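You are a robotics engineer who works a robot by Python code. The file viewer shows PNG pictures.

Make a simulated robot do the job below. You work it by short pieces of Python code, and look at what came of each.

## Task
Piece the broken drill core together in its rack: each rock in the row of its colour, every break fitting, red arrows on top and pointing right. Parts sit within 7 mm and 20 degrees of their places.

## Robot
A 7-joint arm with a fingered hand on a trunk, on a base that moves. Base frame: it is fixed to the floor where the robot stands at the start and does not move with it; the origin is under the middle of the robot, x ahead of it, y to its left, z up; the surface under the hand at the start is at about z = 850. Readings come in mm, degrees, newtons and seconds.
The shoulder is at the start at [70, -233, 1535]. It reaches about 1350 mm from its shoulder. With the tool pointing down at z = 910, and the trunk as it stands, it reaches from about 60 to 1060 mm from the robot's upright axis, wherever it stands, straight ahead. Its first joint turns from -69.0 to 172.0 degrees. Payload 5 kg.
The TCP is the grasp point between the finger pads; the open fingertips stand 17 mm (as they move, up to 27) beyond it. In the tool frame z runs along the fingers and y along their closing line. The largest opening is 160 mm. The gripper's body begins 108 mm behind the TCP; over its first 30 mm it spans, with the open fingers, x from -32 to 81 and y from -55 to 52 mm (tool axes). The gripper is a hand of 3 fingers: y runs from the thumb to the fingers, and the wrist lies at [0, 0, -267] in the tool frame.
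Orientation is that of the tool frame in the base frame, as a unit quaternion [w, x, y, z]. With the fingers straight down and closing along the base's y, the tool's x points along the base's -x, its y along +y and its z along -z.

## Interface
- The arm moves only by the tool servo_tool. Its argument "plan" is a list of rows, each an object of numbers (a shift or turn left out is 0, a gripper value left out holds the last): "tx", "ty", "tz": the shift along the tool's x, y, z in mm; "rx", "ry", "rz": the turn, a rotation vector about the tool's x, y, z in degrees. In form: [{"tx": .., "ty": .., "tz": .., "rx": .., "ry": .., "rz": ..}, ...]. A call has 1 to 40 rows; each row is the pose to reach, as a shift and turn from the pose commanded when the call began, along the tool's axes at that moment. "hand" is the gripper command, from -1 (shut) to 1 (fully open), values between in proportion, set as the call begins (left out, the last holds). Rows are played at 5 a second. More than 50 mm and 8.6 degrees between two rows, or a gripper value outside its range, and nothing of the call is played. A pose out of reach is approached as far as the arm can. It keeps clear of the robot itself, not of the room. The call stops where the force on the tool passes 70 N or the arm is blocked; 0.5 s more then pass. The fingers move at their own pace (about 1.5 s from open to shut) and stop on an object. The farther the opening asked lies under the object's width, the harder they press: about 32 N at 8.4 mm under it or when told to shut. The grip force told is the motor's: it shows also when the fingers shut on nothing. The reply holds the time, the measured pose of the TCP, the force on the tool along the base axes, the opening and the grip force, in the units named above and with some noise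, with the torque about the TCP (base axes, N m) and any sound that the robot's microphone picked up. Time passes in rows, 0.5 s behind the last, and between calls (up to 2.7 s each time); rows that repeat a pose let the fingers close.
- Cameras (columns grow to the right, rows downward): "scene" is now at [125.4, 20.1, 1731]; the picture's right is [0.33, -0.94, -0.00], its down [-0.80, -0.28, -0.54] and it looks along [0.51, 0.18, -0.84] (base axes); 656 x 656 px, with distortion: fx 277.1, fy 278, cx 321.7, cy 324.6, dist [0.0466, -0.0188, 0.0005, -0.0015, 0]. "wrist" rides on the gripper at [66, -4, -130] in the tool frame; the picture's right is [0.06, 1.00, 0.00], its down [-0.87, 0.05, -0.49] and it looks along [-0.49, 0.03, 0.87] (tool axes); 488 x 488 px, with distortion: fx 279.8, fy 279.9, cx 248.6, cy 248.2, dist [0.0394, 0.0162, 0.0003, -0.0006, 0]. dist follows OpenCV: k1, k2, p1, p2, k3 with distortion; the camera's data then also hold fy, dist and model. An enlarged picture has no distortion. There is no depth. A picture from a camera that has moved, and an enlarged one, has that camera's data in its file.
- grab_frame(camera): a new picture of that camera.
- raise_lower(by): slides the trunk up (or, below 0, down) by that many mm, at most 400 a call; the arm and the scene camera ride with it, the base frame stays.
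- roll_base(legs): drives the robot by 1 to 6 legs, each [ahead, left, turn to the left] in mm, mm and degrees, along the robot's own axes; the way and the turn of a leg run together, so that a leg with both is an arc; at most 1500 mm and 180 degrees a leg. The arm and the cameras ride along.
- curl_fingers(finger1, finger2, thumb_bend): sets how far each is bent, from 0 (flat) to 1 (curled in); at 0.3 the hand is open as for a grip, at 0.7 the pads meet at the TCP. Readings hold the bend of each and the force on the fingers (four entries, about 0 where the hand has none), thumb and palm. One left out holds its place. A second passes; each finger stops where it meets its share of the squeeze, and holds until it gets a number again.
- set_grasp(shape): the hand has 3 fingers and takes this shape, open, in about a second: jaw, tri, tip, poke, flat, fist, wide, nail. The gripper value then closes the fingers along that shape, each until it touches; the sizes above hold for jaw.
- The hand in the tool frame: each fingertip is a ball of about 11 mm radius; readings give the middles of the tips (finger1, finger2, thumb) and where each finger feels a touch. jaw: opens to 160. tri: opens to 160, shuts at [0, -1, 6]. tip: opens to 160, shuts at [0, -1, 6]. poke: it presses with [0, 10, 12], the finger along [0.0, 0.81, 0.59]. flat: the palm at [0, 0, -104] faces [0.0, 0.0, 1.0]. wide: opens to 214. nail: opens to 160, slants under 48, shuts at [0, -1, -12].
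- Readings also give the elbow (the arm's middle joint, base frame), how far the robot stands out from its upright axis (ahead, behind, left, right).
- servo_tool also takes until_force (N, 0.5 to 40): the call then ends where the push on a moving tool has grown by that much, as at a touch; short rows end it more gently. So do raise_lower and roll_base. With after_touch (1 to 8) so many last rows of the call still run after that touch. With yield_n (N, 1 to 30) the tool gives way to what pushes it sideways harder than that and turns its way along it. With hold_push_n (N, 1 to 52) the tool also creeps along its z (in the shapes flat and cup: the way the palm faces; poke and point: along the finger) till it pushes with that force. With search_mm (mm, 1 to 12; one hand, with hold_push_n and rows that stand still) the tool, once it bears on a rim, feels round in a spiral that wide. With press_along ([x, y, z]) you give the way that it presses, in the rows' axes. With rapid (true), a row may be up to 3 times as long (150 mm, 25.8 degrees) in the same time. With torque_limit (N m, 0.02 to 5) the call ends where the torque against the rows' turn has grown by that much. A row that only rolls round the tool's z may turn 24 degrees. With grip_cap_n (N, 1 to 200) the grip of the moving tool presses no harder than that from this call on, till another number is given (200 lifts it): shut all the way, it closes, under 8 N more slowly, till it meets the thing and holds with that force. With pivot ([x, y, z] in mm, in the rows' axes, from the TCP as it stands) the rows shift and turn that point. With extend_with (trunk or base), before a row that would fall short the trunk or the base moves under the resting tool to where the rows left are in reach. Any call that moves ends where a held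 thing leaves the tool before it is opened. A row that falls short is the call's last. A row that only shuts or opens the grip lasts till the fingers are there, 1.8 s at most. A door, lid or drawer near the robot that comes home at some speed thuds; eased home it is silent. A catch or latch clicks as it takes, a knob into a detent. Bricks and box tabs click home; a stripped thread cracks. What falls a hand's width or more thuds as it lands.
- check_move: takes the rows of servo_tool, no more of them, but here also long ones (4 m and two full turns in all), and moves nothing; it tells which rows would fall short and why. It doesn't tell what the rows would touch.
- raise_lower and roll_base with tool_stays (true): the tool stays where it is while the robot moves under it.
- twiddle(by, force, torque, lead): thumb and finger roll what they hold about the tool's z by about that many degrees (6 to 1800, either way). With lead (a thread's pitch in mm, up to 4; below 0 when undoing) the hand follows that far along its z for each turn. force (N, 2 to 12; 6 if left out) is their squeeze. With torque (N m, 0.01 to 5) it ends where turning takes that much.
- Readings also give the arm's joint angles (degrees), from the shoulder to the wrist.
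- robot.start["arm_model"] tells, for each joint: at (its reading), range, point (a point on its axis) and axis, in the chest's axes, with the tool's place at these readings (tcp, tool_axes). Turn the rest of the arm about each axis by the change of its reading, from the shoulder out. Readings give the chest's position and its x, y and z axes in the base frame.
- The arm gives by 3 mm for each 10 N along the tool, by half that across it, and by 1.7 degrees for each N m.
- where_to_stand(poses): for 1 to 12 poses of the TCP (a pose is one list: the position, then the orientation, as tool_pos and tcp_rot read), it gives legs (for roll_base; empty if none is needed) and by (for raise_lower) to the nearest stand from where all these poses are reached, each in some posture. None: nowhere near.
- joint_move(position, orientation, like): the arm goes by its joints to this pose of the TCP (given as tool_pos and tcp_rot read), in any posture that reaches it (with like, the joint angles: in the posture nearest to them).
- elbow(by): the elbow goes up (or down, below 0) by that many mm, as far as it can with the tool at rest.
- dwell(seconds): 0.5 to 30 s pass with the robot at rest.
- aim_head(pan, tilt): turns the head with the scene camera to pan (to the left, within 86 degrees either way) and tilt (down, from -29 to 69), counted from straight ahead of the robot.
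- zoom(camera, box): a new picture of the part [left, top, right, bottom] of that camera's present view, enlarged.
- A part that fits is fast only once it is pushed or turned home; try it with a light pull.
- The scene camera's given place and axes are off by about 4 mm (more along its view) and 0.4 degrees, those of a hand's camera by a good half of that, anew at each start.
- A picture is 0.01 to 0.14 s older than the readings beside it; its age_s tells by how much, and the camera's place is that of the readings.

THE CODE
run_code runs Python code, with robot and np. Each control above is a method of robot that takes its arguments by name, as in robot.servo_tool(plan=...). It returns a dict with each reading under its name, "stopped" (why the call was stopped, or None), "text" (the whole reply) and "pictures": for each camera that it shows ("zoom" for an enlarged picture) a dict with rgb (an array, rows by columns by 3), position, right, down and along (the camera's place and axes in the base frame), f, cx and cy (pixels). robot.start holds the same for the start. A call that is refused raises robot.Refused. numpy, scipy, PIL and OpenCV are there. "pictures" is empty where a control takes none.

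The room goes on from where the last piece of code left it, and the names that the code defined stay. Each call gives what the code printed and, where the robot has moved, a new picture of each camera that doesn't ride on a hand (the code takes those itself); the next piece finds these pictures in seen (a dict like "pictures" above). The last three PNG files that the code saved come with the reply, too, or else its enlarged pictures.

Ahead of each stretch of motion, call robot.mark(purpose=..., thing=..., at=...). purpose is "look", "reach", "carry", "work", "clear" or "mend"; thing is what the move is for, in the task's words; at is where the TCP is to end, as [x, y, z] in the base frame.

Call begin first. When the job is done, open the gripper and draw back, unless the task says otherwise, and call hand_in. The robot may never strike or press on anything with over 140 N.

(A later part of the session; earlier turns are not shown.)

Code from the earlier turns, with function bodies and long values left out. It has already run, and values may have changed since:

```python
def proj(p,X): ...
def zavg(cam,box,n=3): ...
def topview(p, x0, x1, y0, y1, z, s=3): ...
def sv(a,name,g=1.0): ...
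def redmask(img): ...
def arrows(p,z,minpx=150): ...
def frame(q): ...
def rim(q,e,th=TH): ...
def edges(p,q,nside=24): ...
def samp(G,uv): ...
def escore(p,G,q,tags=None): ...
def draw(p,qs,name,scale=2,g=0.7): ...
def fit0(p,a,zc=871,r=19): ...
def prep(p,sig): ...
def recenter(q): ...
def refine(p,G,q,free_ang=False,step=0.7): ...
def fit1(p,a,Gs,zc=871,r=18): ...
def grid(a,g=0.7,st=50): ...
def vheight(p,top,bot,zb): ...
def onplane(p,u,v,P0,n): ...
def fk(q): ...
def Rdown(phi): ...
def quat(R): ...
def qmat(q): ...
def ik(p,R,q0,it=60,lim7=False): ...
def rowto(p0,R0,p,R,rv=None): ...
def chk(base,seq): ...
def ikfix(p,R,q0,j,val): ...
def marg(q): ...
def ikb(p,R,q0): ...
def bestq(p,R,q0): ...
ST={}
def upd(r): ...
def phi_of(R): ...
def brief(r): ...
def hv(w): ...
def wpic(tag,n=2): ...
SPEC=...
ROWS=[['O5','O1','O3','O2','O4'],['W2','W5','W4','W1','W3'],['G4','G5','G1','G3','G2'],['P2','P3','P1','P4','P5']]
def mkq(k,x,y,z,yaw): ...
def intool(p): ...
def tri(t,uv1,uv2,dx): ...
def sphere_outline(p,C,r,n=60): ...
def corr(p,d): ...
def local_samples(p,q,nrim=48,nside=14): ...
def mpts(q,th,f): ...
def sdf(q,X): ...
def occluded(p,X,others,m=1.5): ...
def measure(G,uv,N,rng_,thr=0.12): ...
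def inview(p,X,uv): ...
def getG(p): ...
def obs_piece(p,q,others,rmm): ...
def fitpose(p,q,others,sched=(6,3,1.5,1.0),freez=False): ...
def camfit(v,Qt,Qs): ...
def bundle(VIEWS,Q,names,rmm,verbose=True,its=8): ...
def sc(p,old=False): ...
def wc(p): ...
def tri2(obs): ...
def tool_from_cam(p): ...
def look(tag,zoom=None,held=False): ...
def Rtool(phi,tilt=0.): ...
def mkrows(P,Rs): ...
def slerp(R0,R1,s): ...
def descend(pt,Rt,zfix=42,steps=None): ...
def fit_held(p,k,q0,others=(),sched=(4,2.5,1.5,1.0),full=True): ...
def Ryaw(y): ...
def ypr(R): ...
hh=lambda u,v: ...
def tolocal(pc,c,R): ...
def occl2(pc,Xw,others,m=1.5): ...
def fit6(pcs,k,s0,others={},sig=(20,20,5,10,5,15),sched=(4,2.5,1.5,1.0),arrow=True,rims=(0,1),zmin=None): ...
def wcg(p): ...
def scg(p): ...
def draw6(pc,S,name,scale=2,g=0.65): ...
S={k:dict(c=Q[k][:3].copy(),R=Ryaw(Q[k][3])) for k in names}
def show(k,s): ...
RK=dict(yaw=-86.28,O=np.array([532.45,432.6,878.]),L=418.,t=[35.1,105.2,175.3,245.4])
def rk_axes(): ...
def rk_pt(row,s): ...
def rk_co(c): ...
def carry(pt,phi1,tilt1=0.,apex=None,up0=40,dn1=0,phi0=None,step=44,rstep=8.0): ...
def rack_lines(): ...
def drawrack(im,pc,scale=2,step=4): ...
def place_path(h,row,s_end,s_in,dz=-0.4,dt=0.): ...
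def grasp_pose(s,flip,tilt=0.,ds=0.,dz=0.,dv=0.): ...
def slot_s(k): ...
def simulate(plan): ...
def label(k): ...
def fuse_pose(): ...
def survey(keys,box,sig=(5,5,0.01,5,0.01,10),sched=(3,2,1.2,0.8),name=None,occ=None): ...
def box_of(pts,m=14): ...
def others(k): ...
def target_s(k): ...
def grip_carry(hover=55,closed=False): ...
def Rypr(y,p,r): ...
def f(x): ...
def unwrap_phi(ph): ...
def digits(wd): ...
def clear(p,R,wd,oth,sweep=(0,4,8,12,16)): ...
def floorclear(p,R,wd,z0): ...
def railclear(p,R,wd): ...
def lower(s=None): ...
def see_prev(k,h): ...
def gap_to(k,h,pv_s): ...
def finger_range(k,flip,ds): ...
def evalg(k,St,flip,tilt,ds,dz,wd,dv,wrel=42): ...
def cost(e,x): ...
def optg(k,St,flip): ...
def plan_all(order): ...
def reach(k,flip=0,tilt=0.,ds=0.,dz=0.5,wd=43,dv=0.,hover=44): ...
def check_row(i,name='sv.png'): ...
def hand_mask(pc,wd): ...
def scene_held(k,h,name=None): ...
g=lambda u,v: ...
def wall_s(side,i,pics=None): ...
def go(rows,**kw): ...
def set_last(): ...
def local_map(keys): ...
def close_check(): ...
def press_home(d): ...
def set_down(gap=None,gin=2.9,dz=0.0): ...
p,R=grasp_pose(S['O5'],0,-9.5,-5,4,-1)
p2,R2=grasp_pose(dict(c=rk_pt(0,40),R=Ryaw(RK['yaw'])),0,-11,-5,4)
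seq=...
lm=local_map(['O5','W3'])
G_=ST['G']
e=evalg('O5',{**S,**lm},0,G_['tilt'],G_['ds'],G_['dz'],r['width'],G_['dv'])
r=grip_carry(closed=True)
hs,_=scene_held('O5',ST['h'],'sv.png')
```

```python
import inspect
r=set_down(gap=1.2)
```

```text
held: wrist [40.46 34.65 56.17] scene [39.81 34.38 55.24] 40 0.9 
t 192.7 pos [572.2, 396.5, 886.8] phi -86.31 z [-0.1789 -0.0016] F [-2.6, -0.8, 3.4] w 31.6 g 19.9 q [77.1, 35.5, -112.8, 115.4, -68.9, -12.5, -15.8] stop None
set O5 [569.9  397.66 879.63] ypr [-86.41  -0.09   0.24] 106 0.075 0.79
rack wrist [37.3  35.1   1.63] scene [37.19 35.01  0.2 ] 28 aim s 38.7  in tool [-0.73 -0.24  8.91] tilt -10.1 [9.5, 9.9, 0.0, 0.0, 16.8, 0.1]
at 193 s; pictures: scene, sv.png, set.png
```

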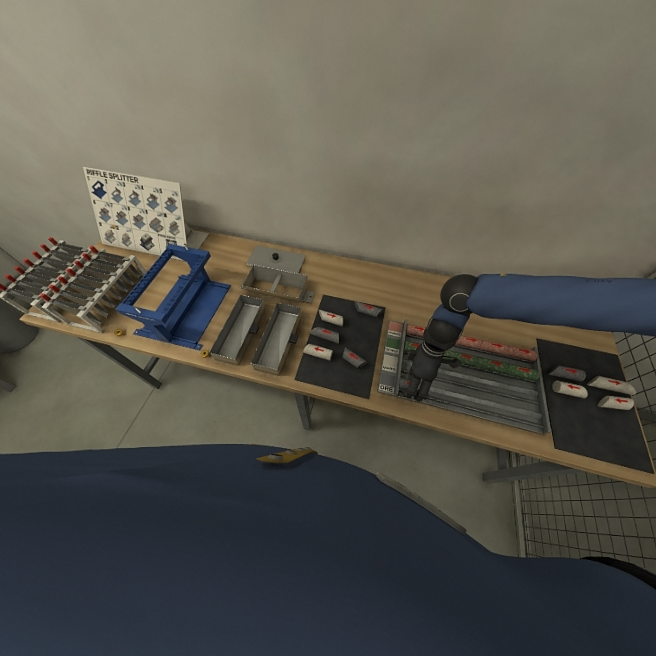

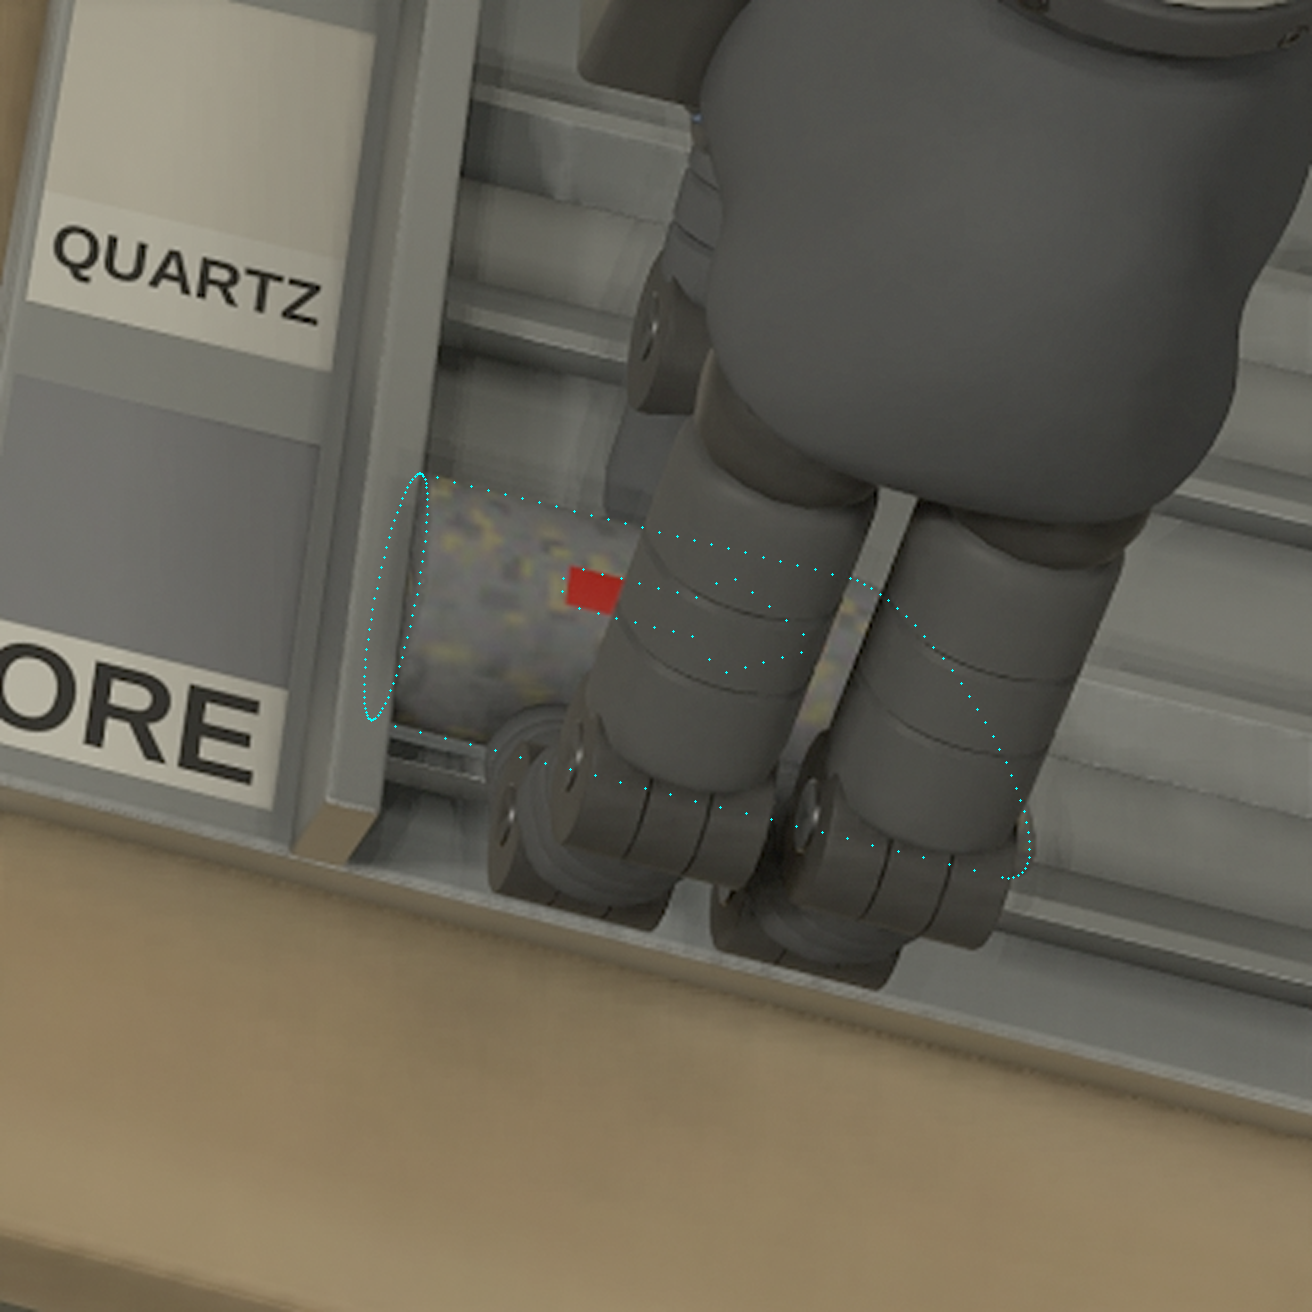

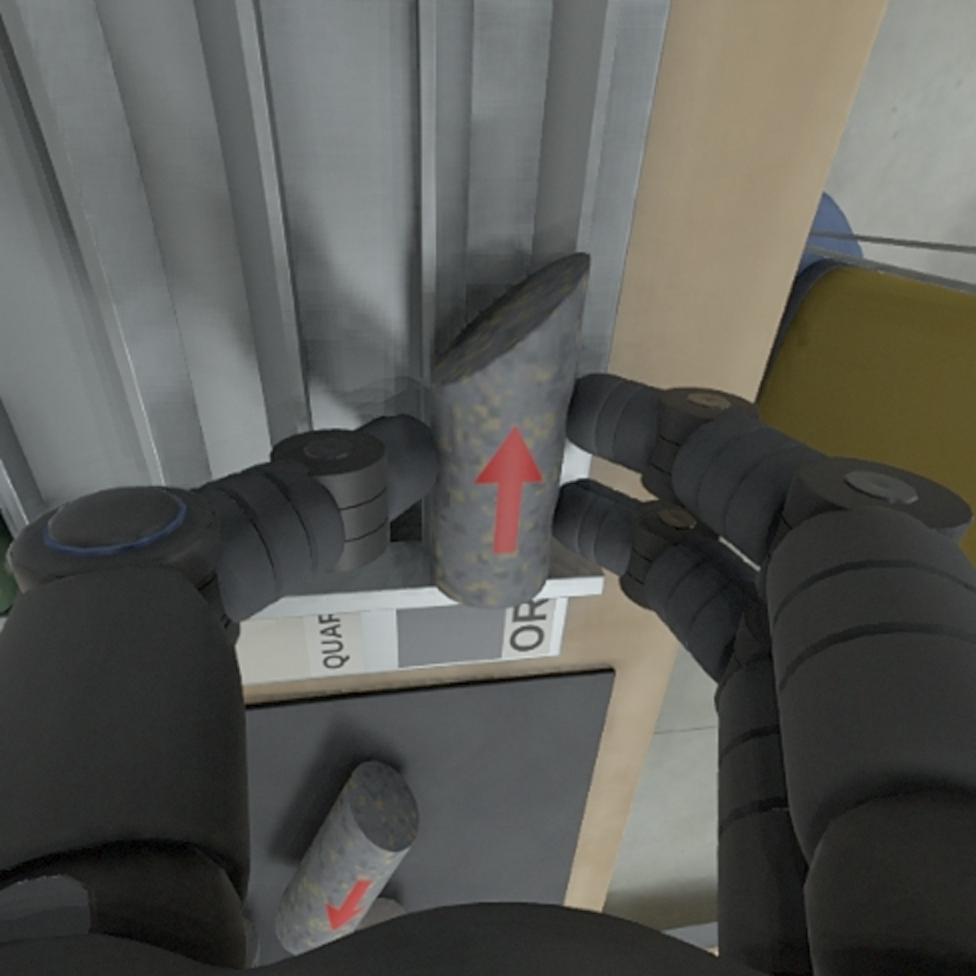

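```python
print(SPEC); print(ROWS)
print(evalg('O1',S,0,0,0,0.5,43.5,0))
r=reach('O1',flip=0,wd=43.5)
```

```text
{'O5': (0, -40, 75), 'O1': (-40, 20, 90), 'O3': (20, -20, 75), 'O2': (-20, 40, 90), 'O4': (40, 0, 80), 'W2': (0, 20, 90), 'W5': (20, 40, 70), 'W4': (40, -40, 95), 'W1': (-40, -20, 85), 'W3': (-20, 0, 70), 'G4': (0, -20, 70), 'G5': (-20, -40, 75), 'G1': (-40, 40, 100), 'G3': (40, 20, 80), 'G2': (20, 0, 85), 'P2': (0, 40, 80), 'P3': (40, -20, 95), 'P1': (-20, 20, 70), 'P4': (20, -40, 90), 'P5': (-40, 0, 75)}
[['O5', 'O1', 'O3', 'O2', 'O4'], ['W2', 'W5', 'W4', 'W1', 'W3'], ['G4', 'G5', 'G1', 'G3', 'G2'], ['P2', 'P3', 'P1', 'P4', 'P5']]
{'own': (3.8, 3.7), 'nb': (52.5, 99), 'fl': 2.5, 'nb2': (99, 68.0), 'rl': (2.1, 2.3, 3.1), 'end': 14.9}
t 197.4 pos [818.3, 596.1, 918.5] phi -92.76 z [-0.0112  0.0059] F [-0.4, 0.1, -0.3] w 43.7 g 0.1 q [80.7, 12.5, -107.2, 83.6, -69.9, -6.6, -16.2] stop None
  O5 s 37.87 dt 0.27 yaw -0.0 roll 0.6 gap 0.37 101 0.9
at 197 s; pictures: scene, w.png, sv.png
```

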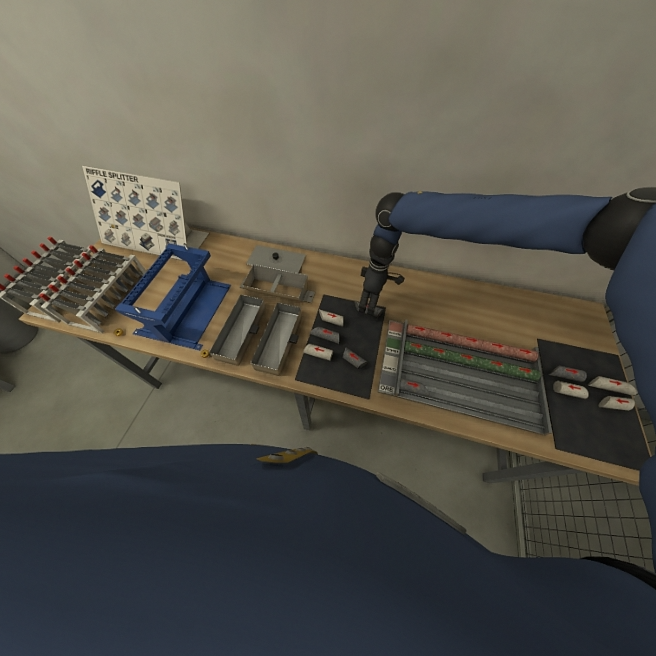

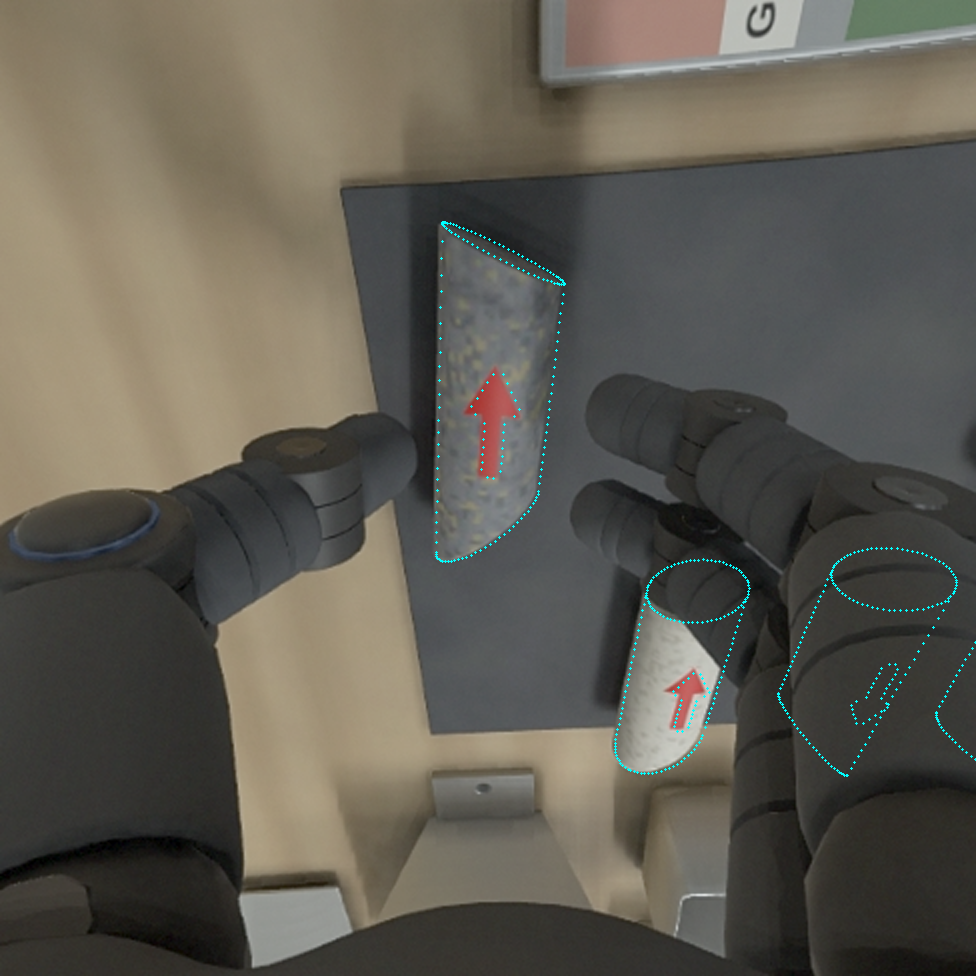

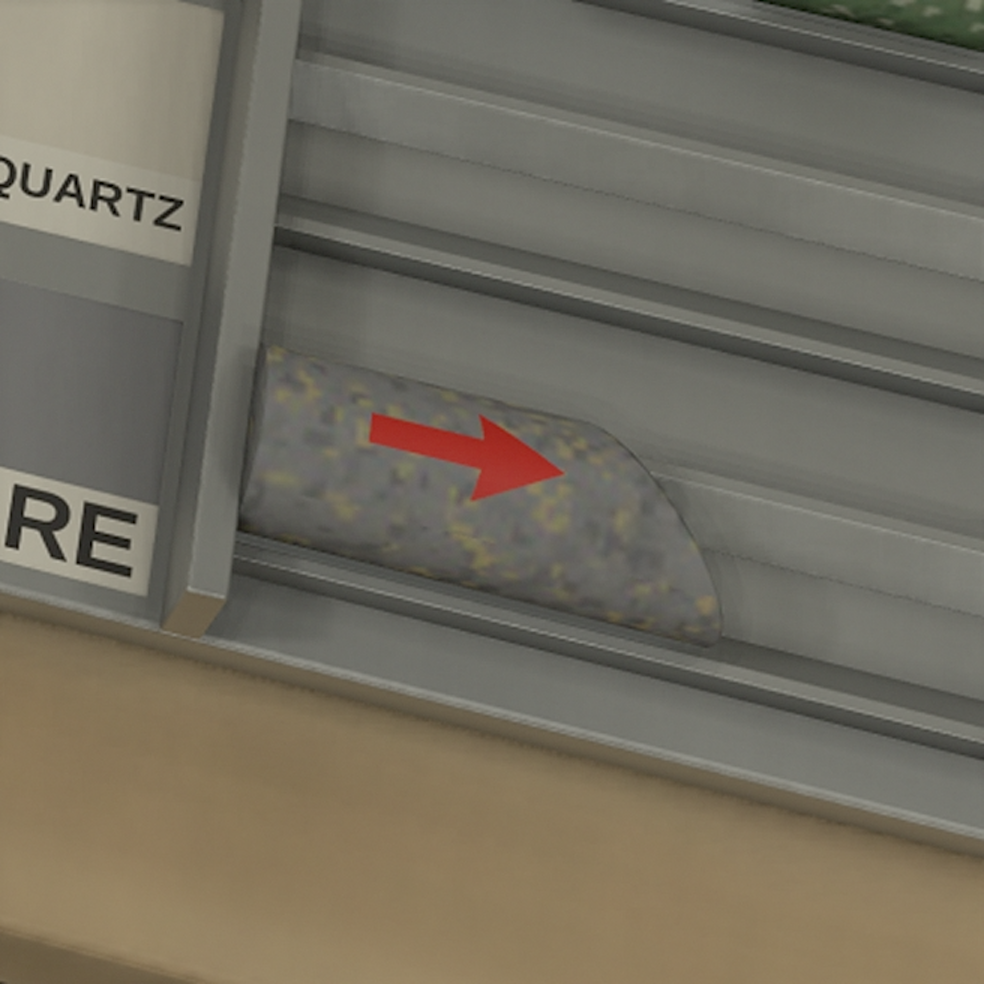

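```python
lower();r=grip_carry()
```

```text
map O1 [819.94 595.45 871.23] ypr [-93.19   0.     0.  ] None 0 0
seen O1 [820.88 595.56 870.98] ypr [-93.25  -0.     0.1 ] 75 0.063 1.0
t 199.7 pos [819.3, 594.4, 877.9] phi -93.24 z [-0.0015 -0.0014] F [0.4, 0.3, -0.3] w 43.7 g 0.1 q [78.3, 11.6, -109.0, 80.7, -67.1, -8.2, -17.6] stop None
in tool [-0.62 -0.05  6.73] want [-0.  -0.7  6. ] roll 0.1 inl 1.0 fingerF [0.1, 0.0, 0.0, 0.0, 0.0, 0.0] None
t 203.9 pos [573.5, 311.8, 940.1] phi -86.35 z [-0.0056 -0.003 ] F [1.1, -0.2, -2.2] w 31.9 g 19.9 q [81.5, 47.1, -114.2, 126.1, -68.2, -22.5, -17.9] stop None
touch [[14.7, 17.4, 5.3], [-15.0, 17.4, 5.7], [-0.3, -17.0, 4.2]]
held O1 [571.88 312.83 932.52] ypr [-86.37  -0.16   1.13] 73 0.06 0.92
in tool [-1.02  0.58  6.6 ] rack [122.08  31.58  54.52]
at 204 s; pictures: scene, low.png, w.png
```

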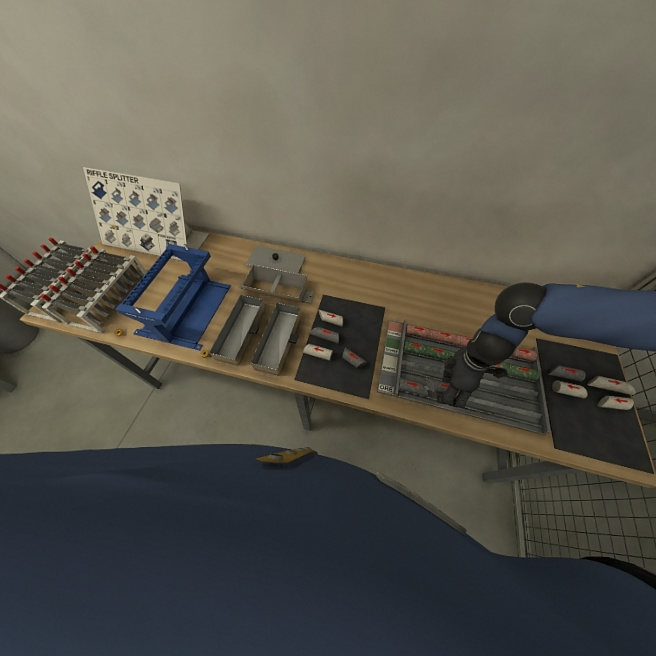

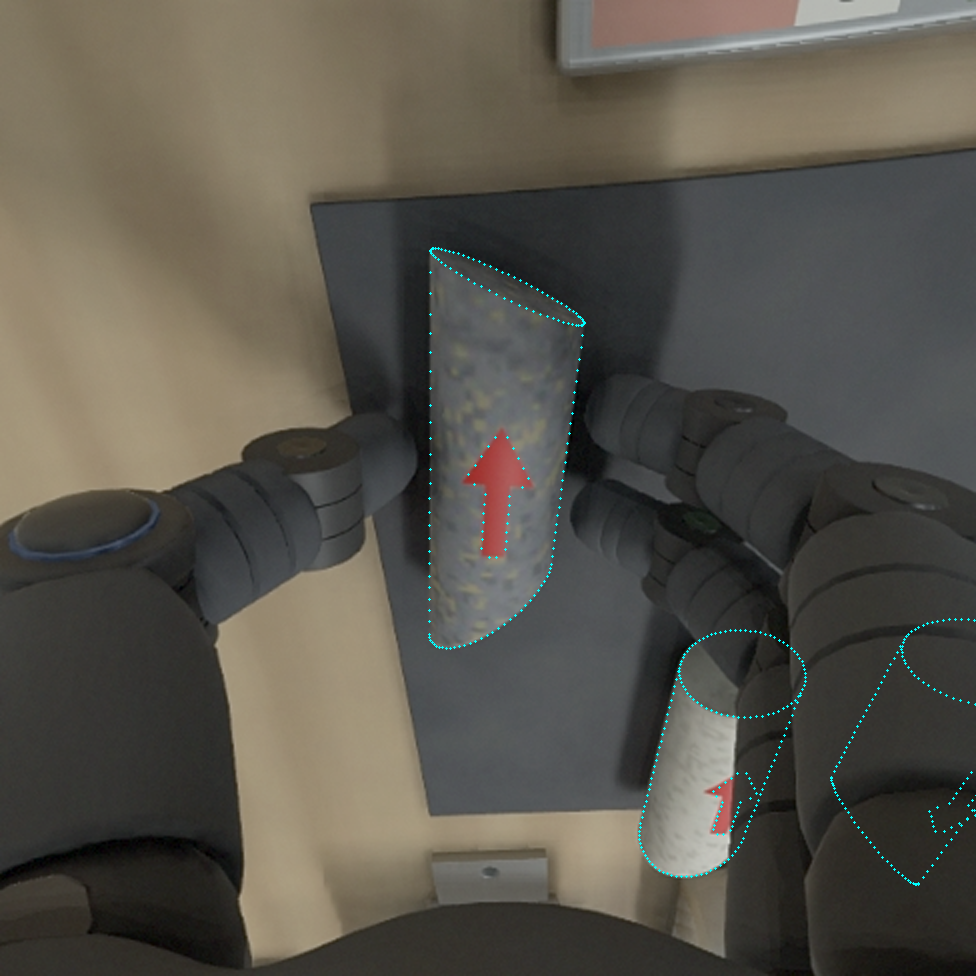

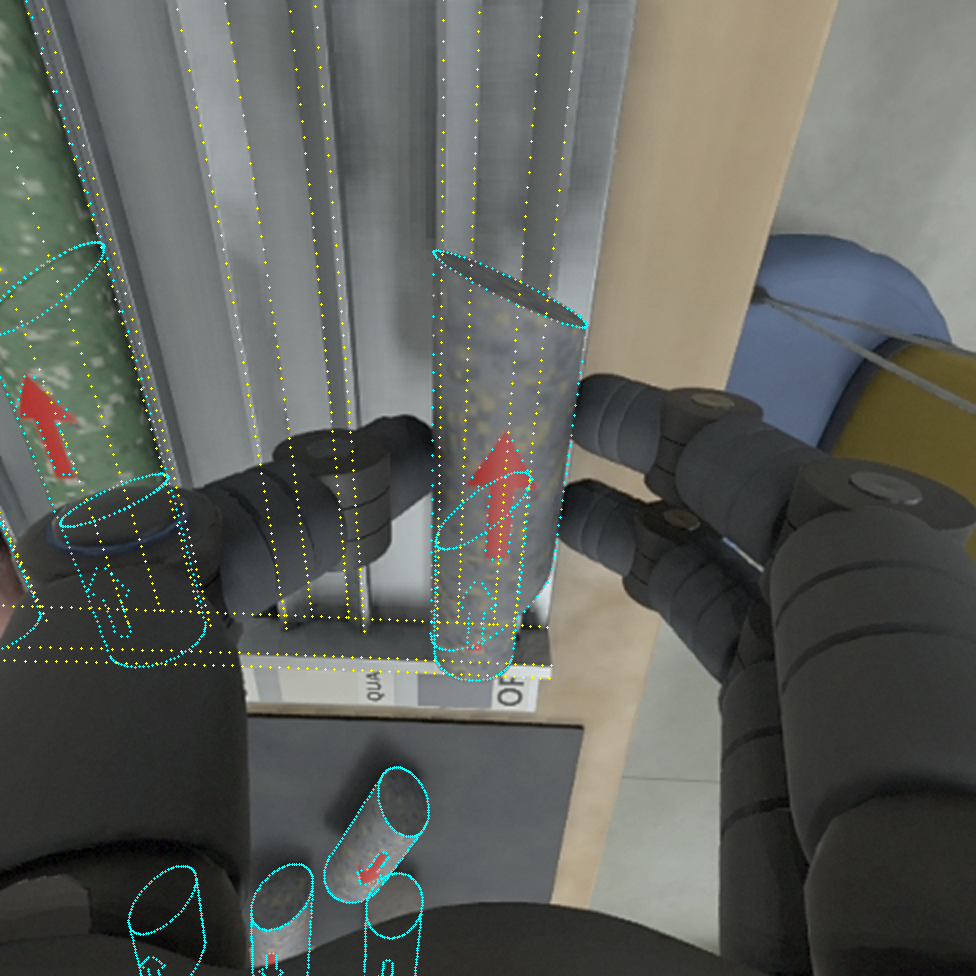

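```python
r=set_down()
```

```text
held: wrist [122.08  31.58  55.23] scene [122.84  31.5   54.33] 41 0.93 ('prev', array([37.75, 35.4 ,  0.  ]), 99, 0.86)
t 206.5 pos [577.6, 314.7, 885.6] phi -86.35 z [-0.014  -0.0033] F [-2.6, -0.9, 3.7] w 32.1 g 19.6 q [77.2, 45.4, -115.2, 120.7, -64.5, -24.4, -22.1] stop None
set O1 [576.94 316.16 879.23] ypr [-86.37   0.36   0.83] 73 0.077 0.88
rack wrist [119.08  36.84   1.23] scene [119.96  35.77   0.14] 41 aim s 120.04 ('prev', array([37.75, 35.29, -0.  ]), 'gap', 0.17) in tool [-1.01  1.19  6.21] tilt -0.7 [9.9, 9.9, 0.0, 0.1, 17.2, 0.0]
at 207 s; pictures: scene, sv.png, set.png
```

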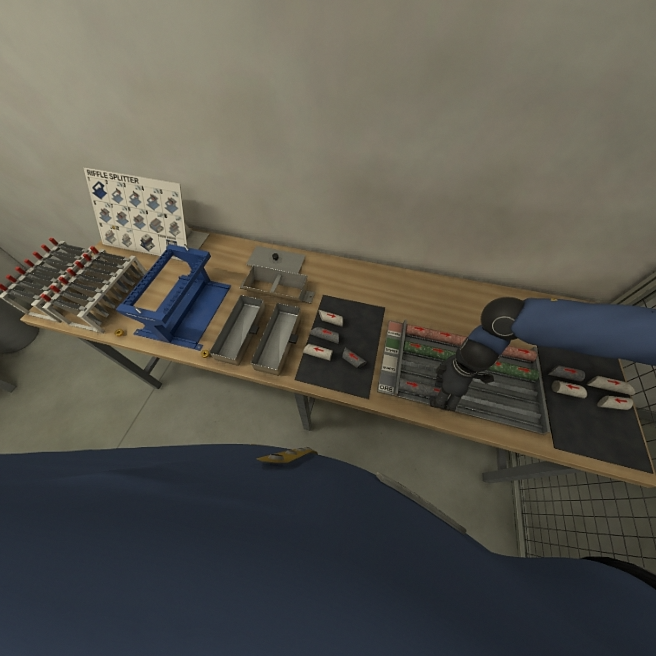

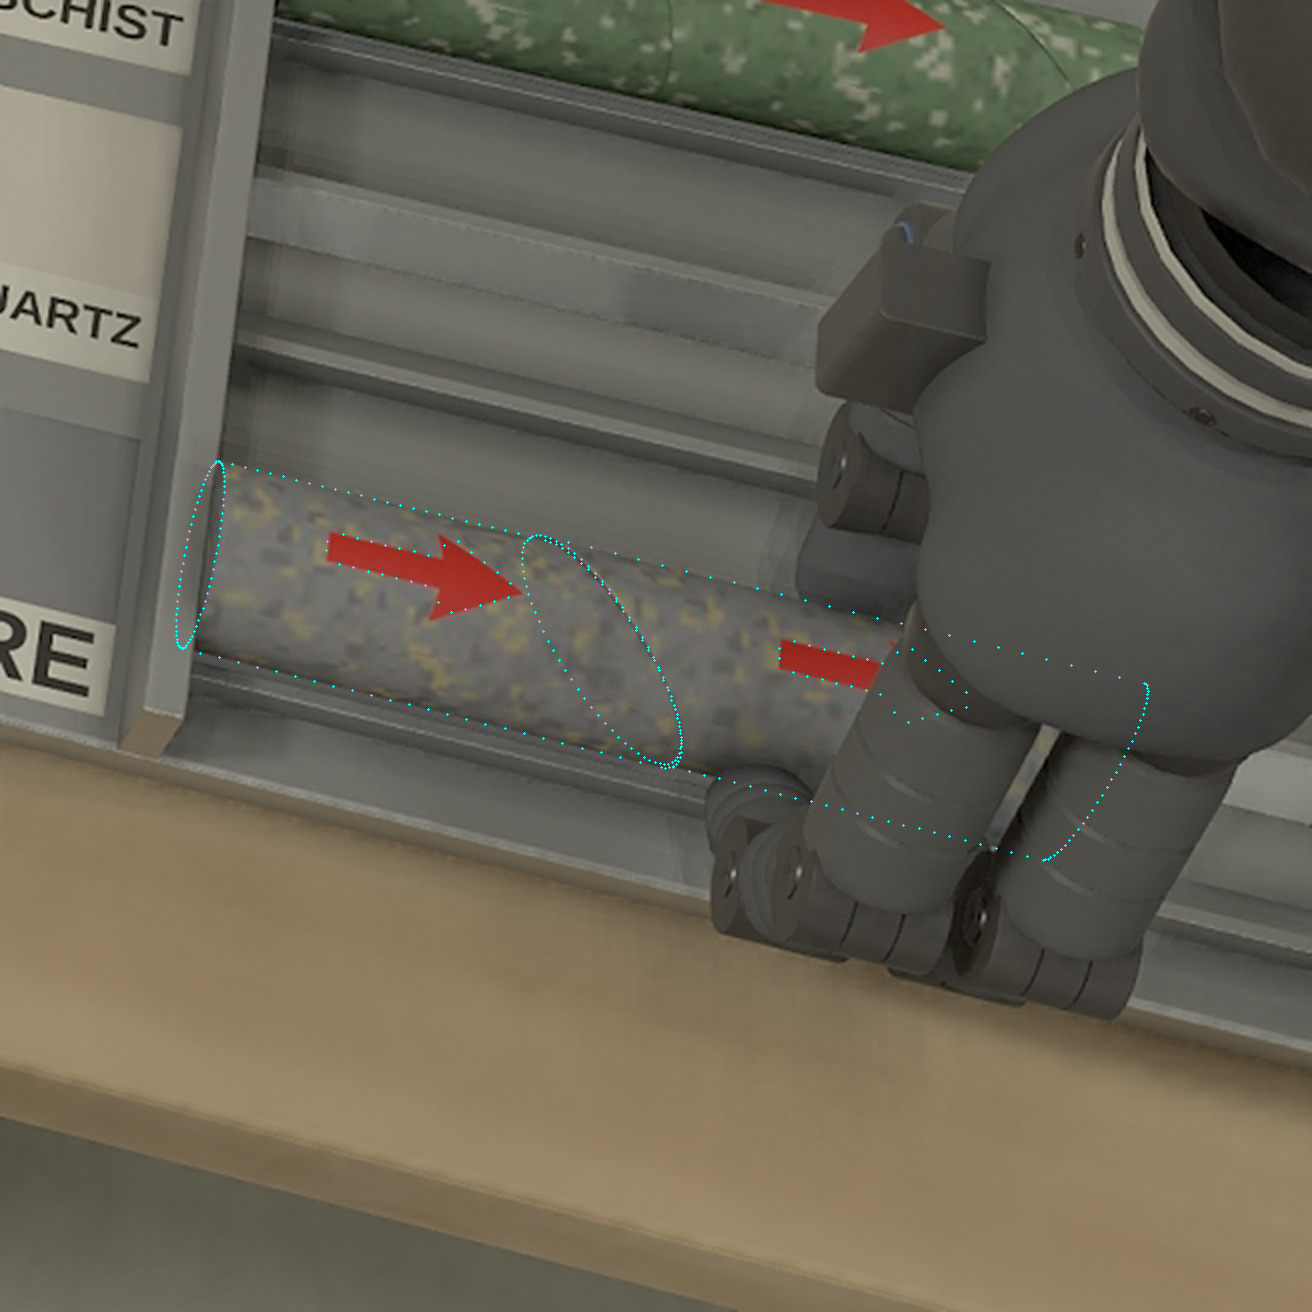

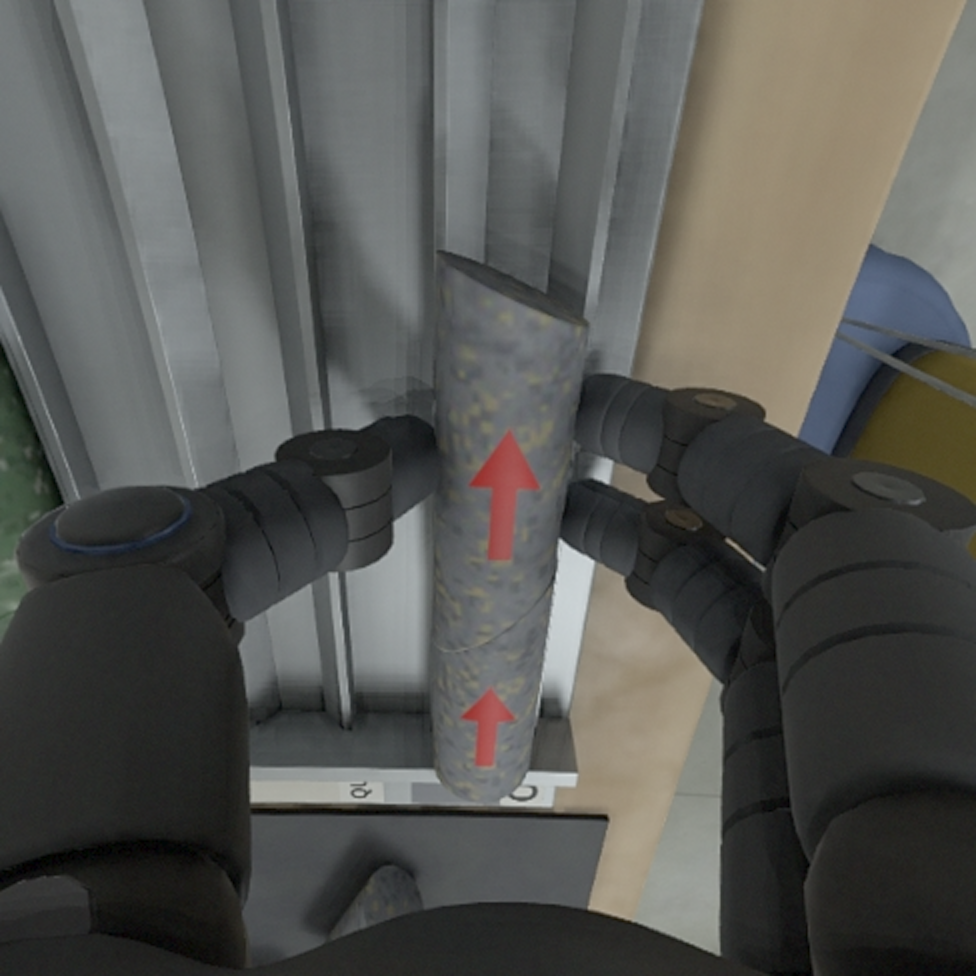

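```python
print(evalg('O3',S,1,0,0,0.5,43.5,0))
r=reach('O3',flip=1,wd=43.5)
```

```text
{'own': (3.8, 3.7), 'nb': (28.8, 56.8), 'fl': 2.5, 'nb2': (63.8, 99), 'rl': (2.1, 2.3, 3.1), 'end': 15.9}
t 211.4 pos [604.2, 595.8, 919.9] phi -109.79 z [-0.0051  0.0038] F [-0.7, 0.1, -0.4] w 43.9 g 0.1 q [79.3, 14.8, -110.9, 110.8, -71.1, -17.9, 24.6] stop None
  O5 s 37.68 dt 0.17 yaw -0.2 roll 0.7 gap 0.18 78 0.91
  O1 s 120.55 dt 0.52 yaw -0.0 roll 0.1 gap 0.77 74 0.91
at 211 s; pictures: scene, w.png, sv.png
```

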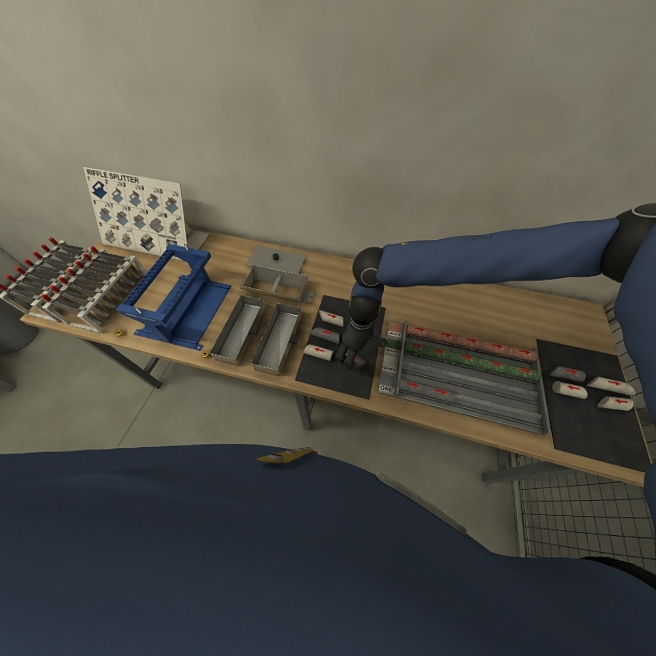

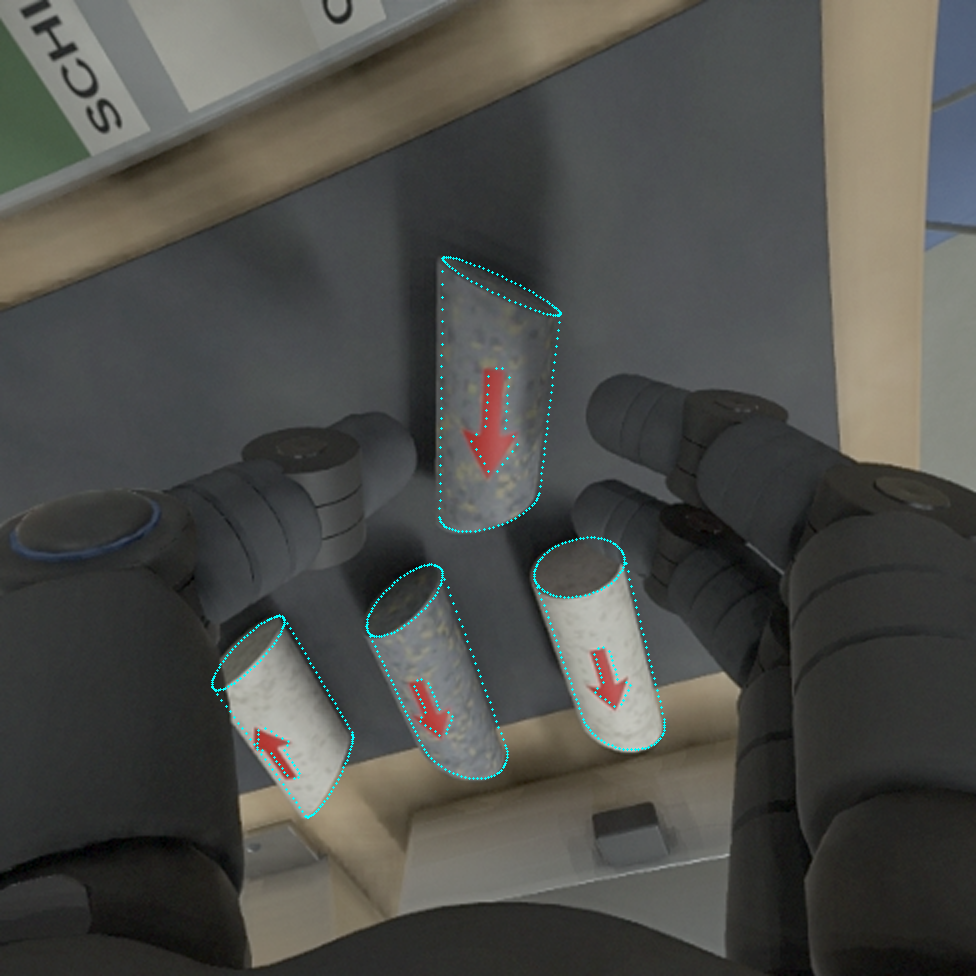

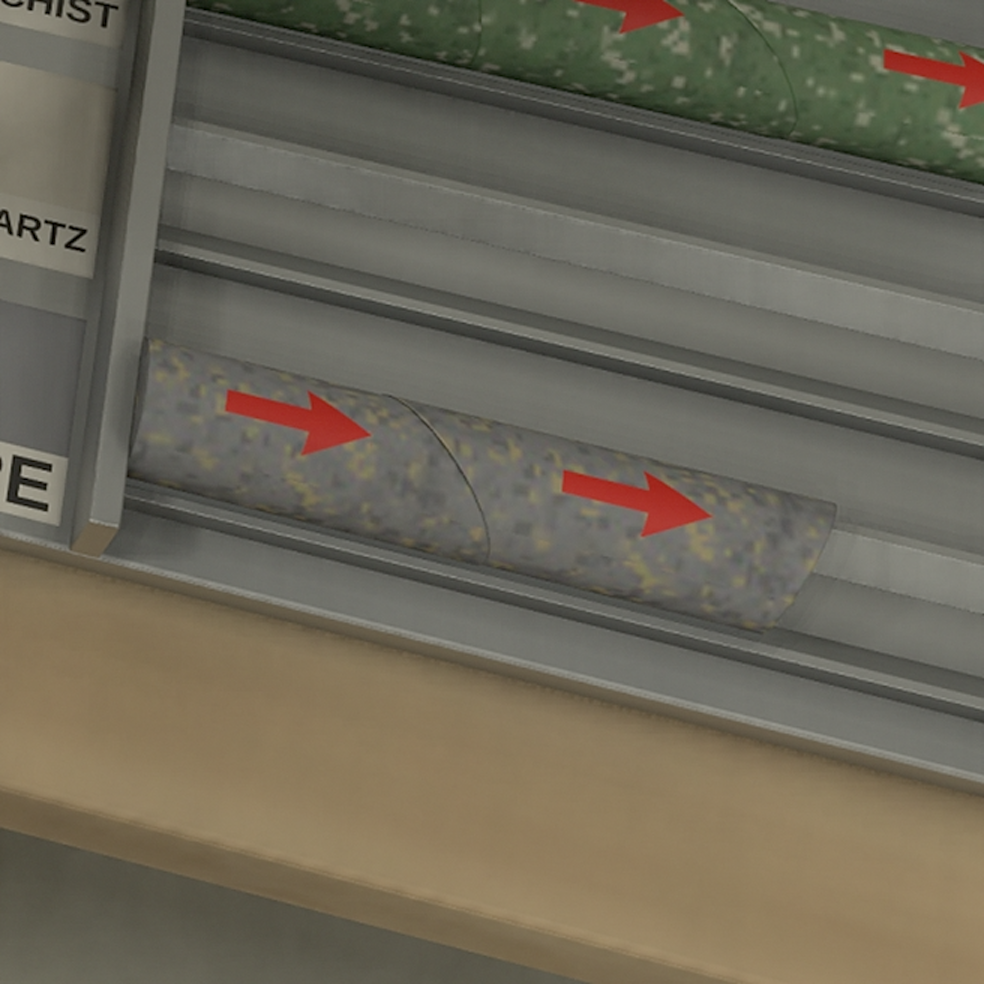

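```python
lower();r=grip_carry()
```

```text
map O3 [606.94 595.9  871.23] ypr [70.05  0.    0.  ] None 0 0
seen O3 [608.4  595.57 871.95] ypr [69.94 -0.   -0.26] 86 0.087 0.97
t 213.7 pos [605.2, 596.0, 878.0] phi -109.95 z [ 0.0018 -0.0061] F [0.6, 0.4, 0.1] w 43.9 g 0.2 q [76.4, 14.2, -112.5, 107.5, -69.3, -20.4, 22.1] stop None
in tool [-0.71 -0.85  5.76] want [-0.  -0.7  6. ] roll -0.1 inl 0.95 fingerF [0.0, 0.0, 0.0, 0.1, 0.1, 0.0] None
t 220.1 pos [582.9, 230.2, 938.6] phi 93.73 z [0.0028 0.0001] F [0.1, -0.4, -2.3] w 31.5 g 19.8 q [78.7, 57.1, -110.2, 124.1, -68.1, -21.9, 150.0] stop None
touch [[15.0, 16.8, 6.3], [-14.7, 16.7, 4.7], [-0.3, -17.7, 4.0]]
held O3 [581.98 227.96 932.3 ] ypr [-86.63  -0.74   0.4 ] 103 0.149 0.83
in tool [-0.82 -0.33  6.18] rack [207.42  36.15  54.3 ]
at 220 s; pictures: scene, low.png, w.png
```

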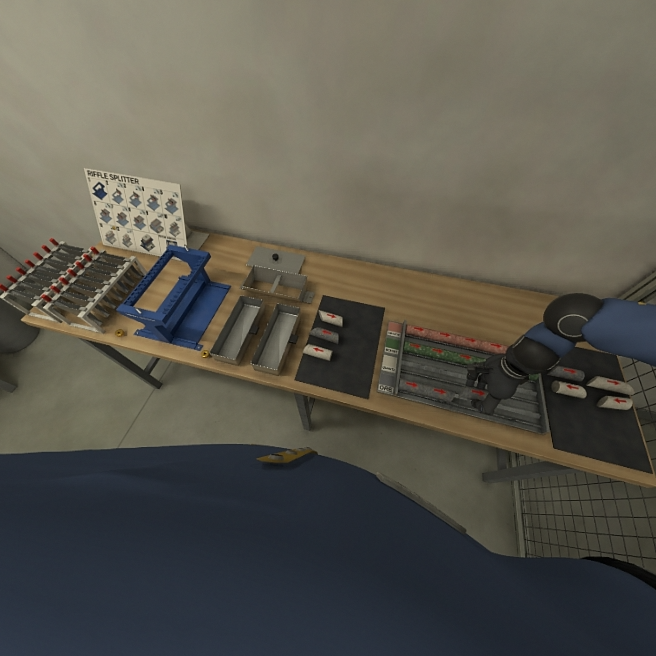

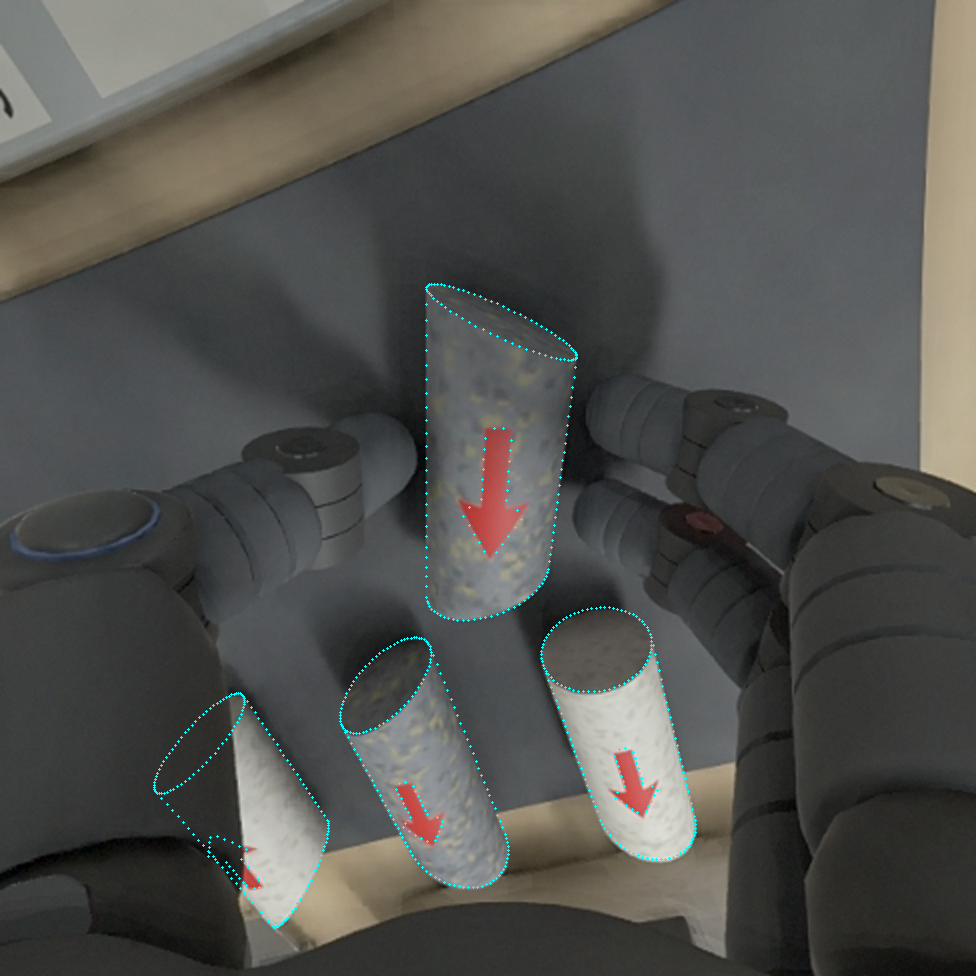

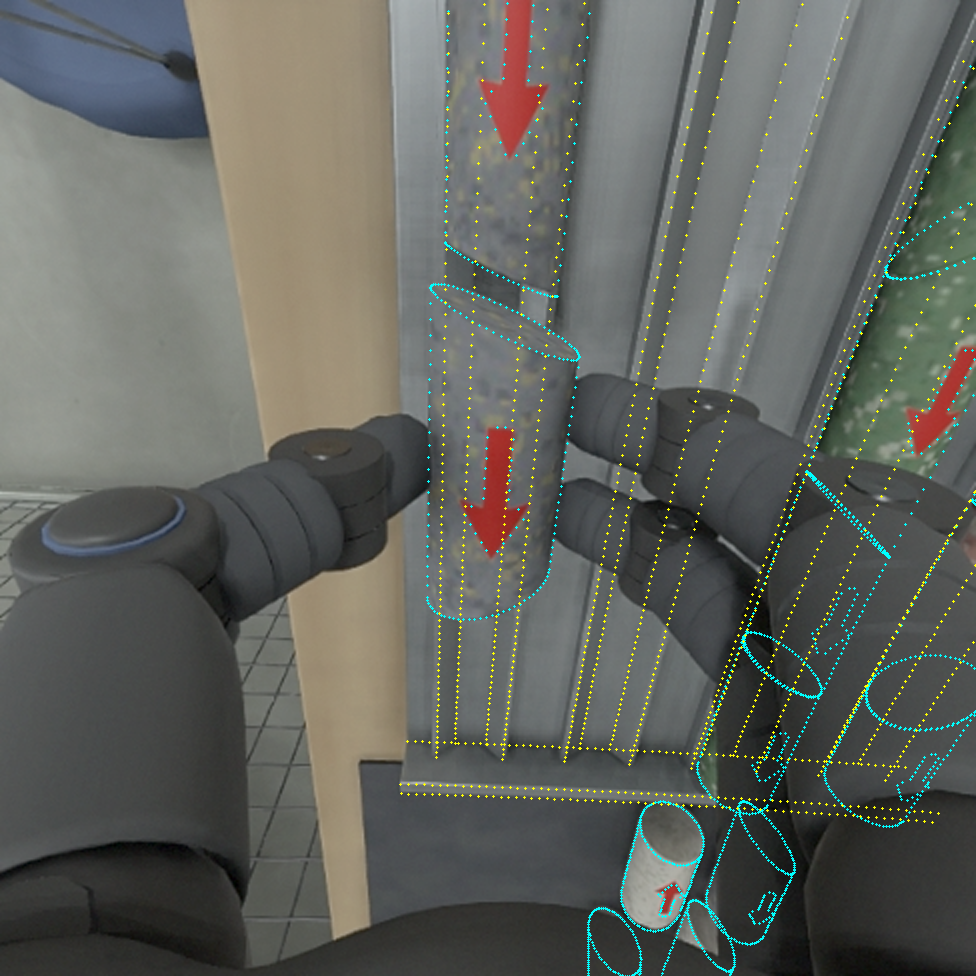

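```python
r=set_down()
```

```text
held: wrist [207.42  36.15  54.63] scene [208.5   36.53  53.78] 39 0.82 ('prev', array([120.46,  35.57,  -0.  ]), 70, 0.99)
t 222.6 pos [580.6, 234.7, 884.3] phi 94.30 z [-0.0018  0.0098] F [-1.3, -3.5, -0.2] w 31.5 g 20.0 q [74.2, 55.4, -111.4, 120.0, -63.2, -24.4, 145.8] stop None
set O3 [581.32 233.87 878.54] ypr [-86.12  -0.04  -0.34] 99 0.147 0.78
rack wrist [201.48  35.88   0.54] scene [202.66  34.11   0.14] 39 aim s 202.26 ('prev', array([120.49,  35.51,  -0.  ]), 'gap', 0.21) in tool [-0.92 -0.66  6.16] tilt -0.0 [8.2, 9.8, 0.0, 0.0, 18.7, 0.1]
at 223 s; pictures: scene, sv.png, set.png
```

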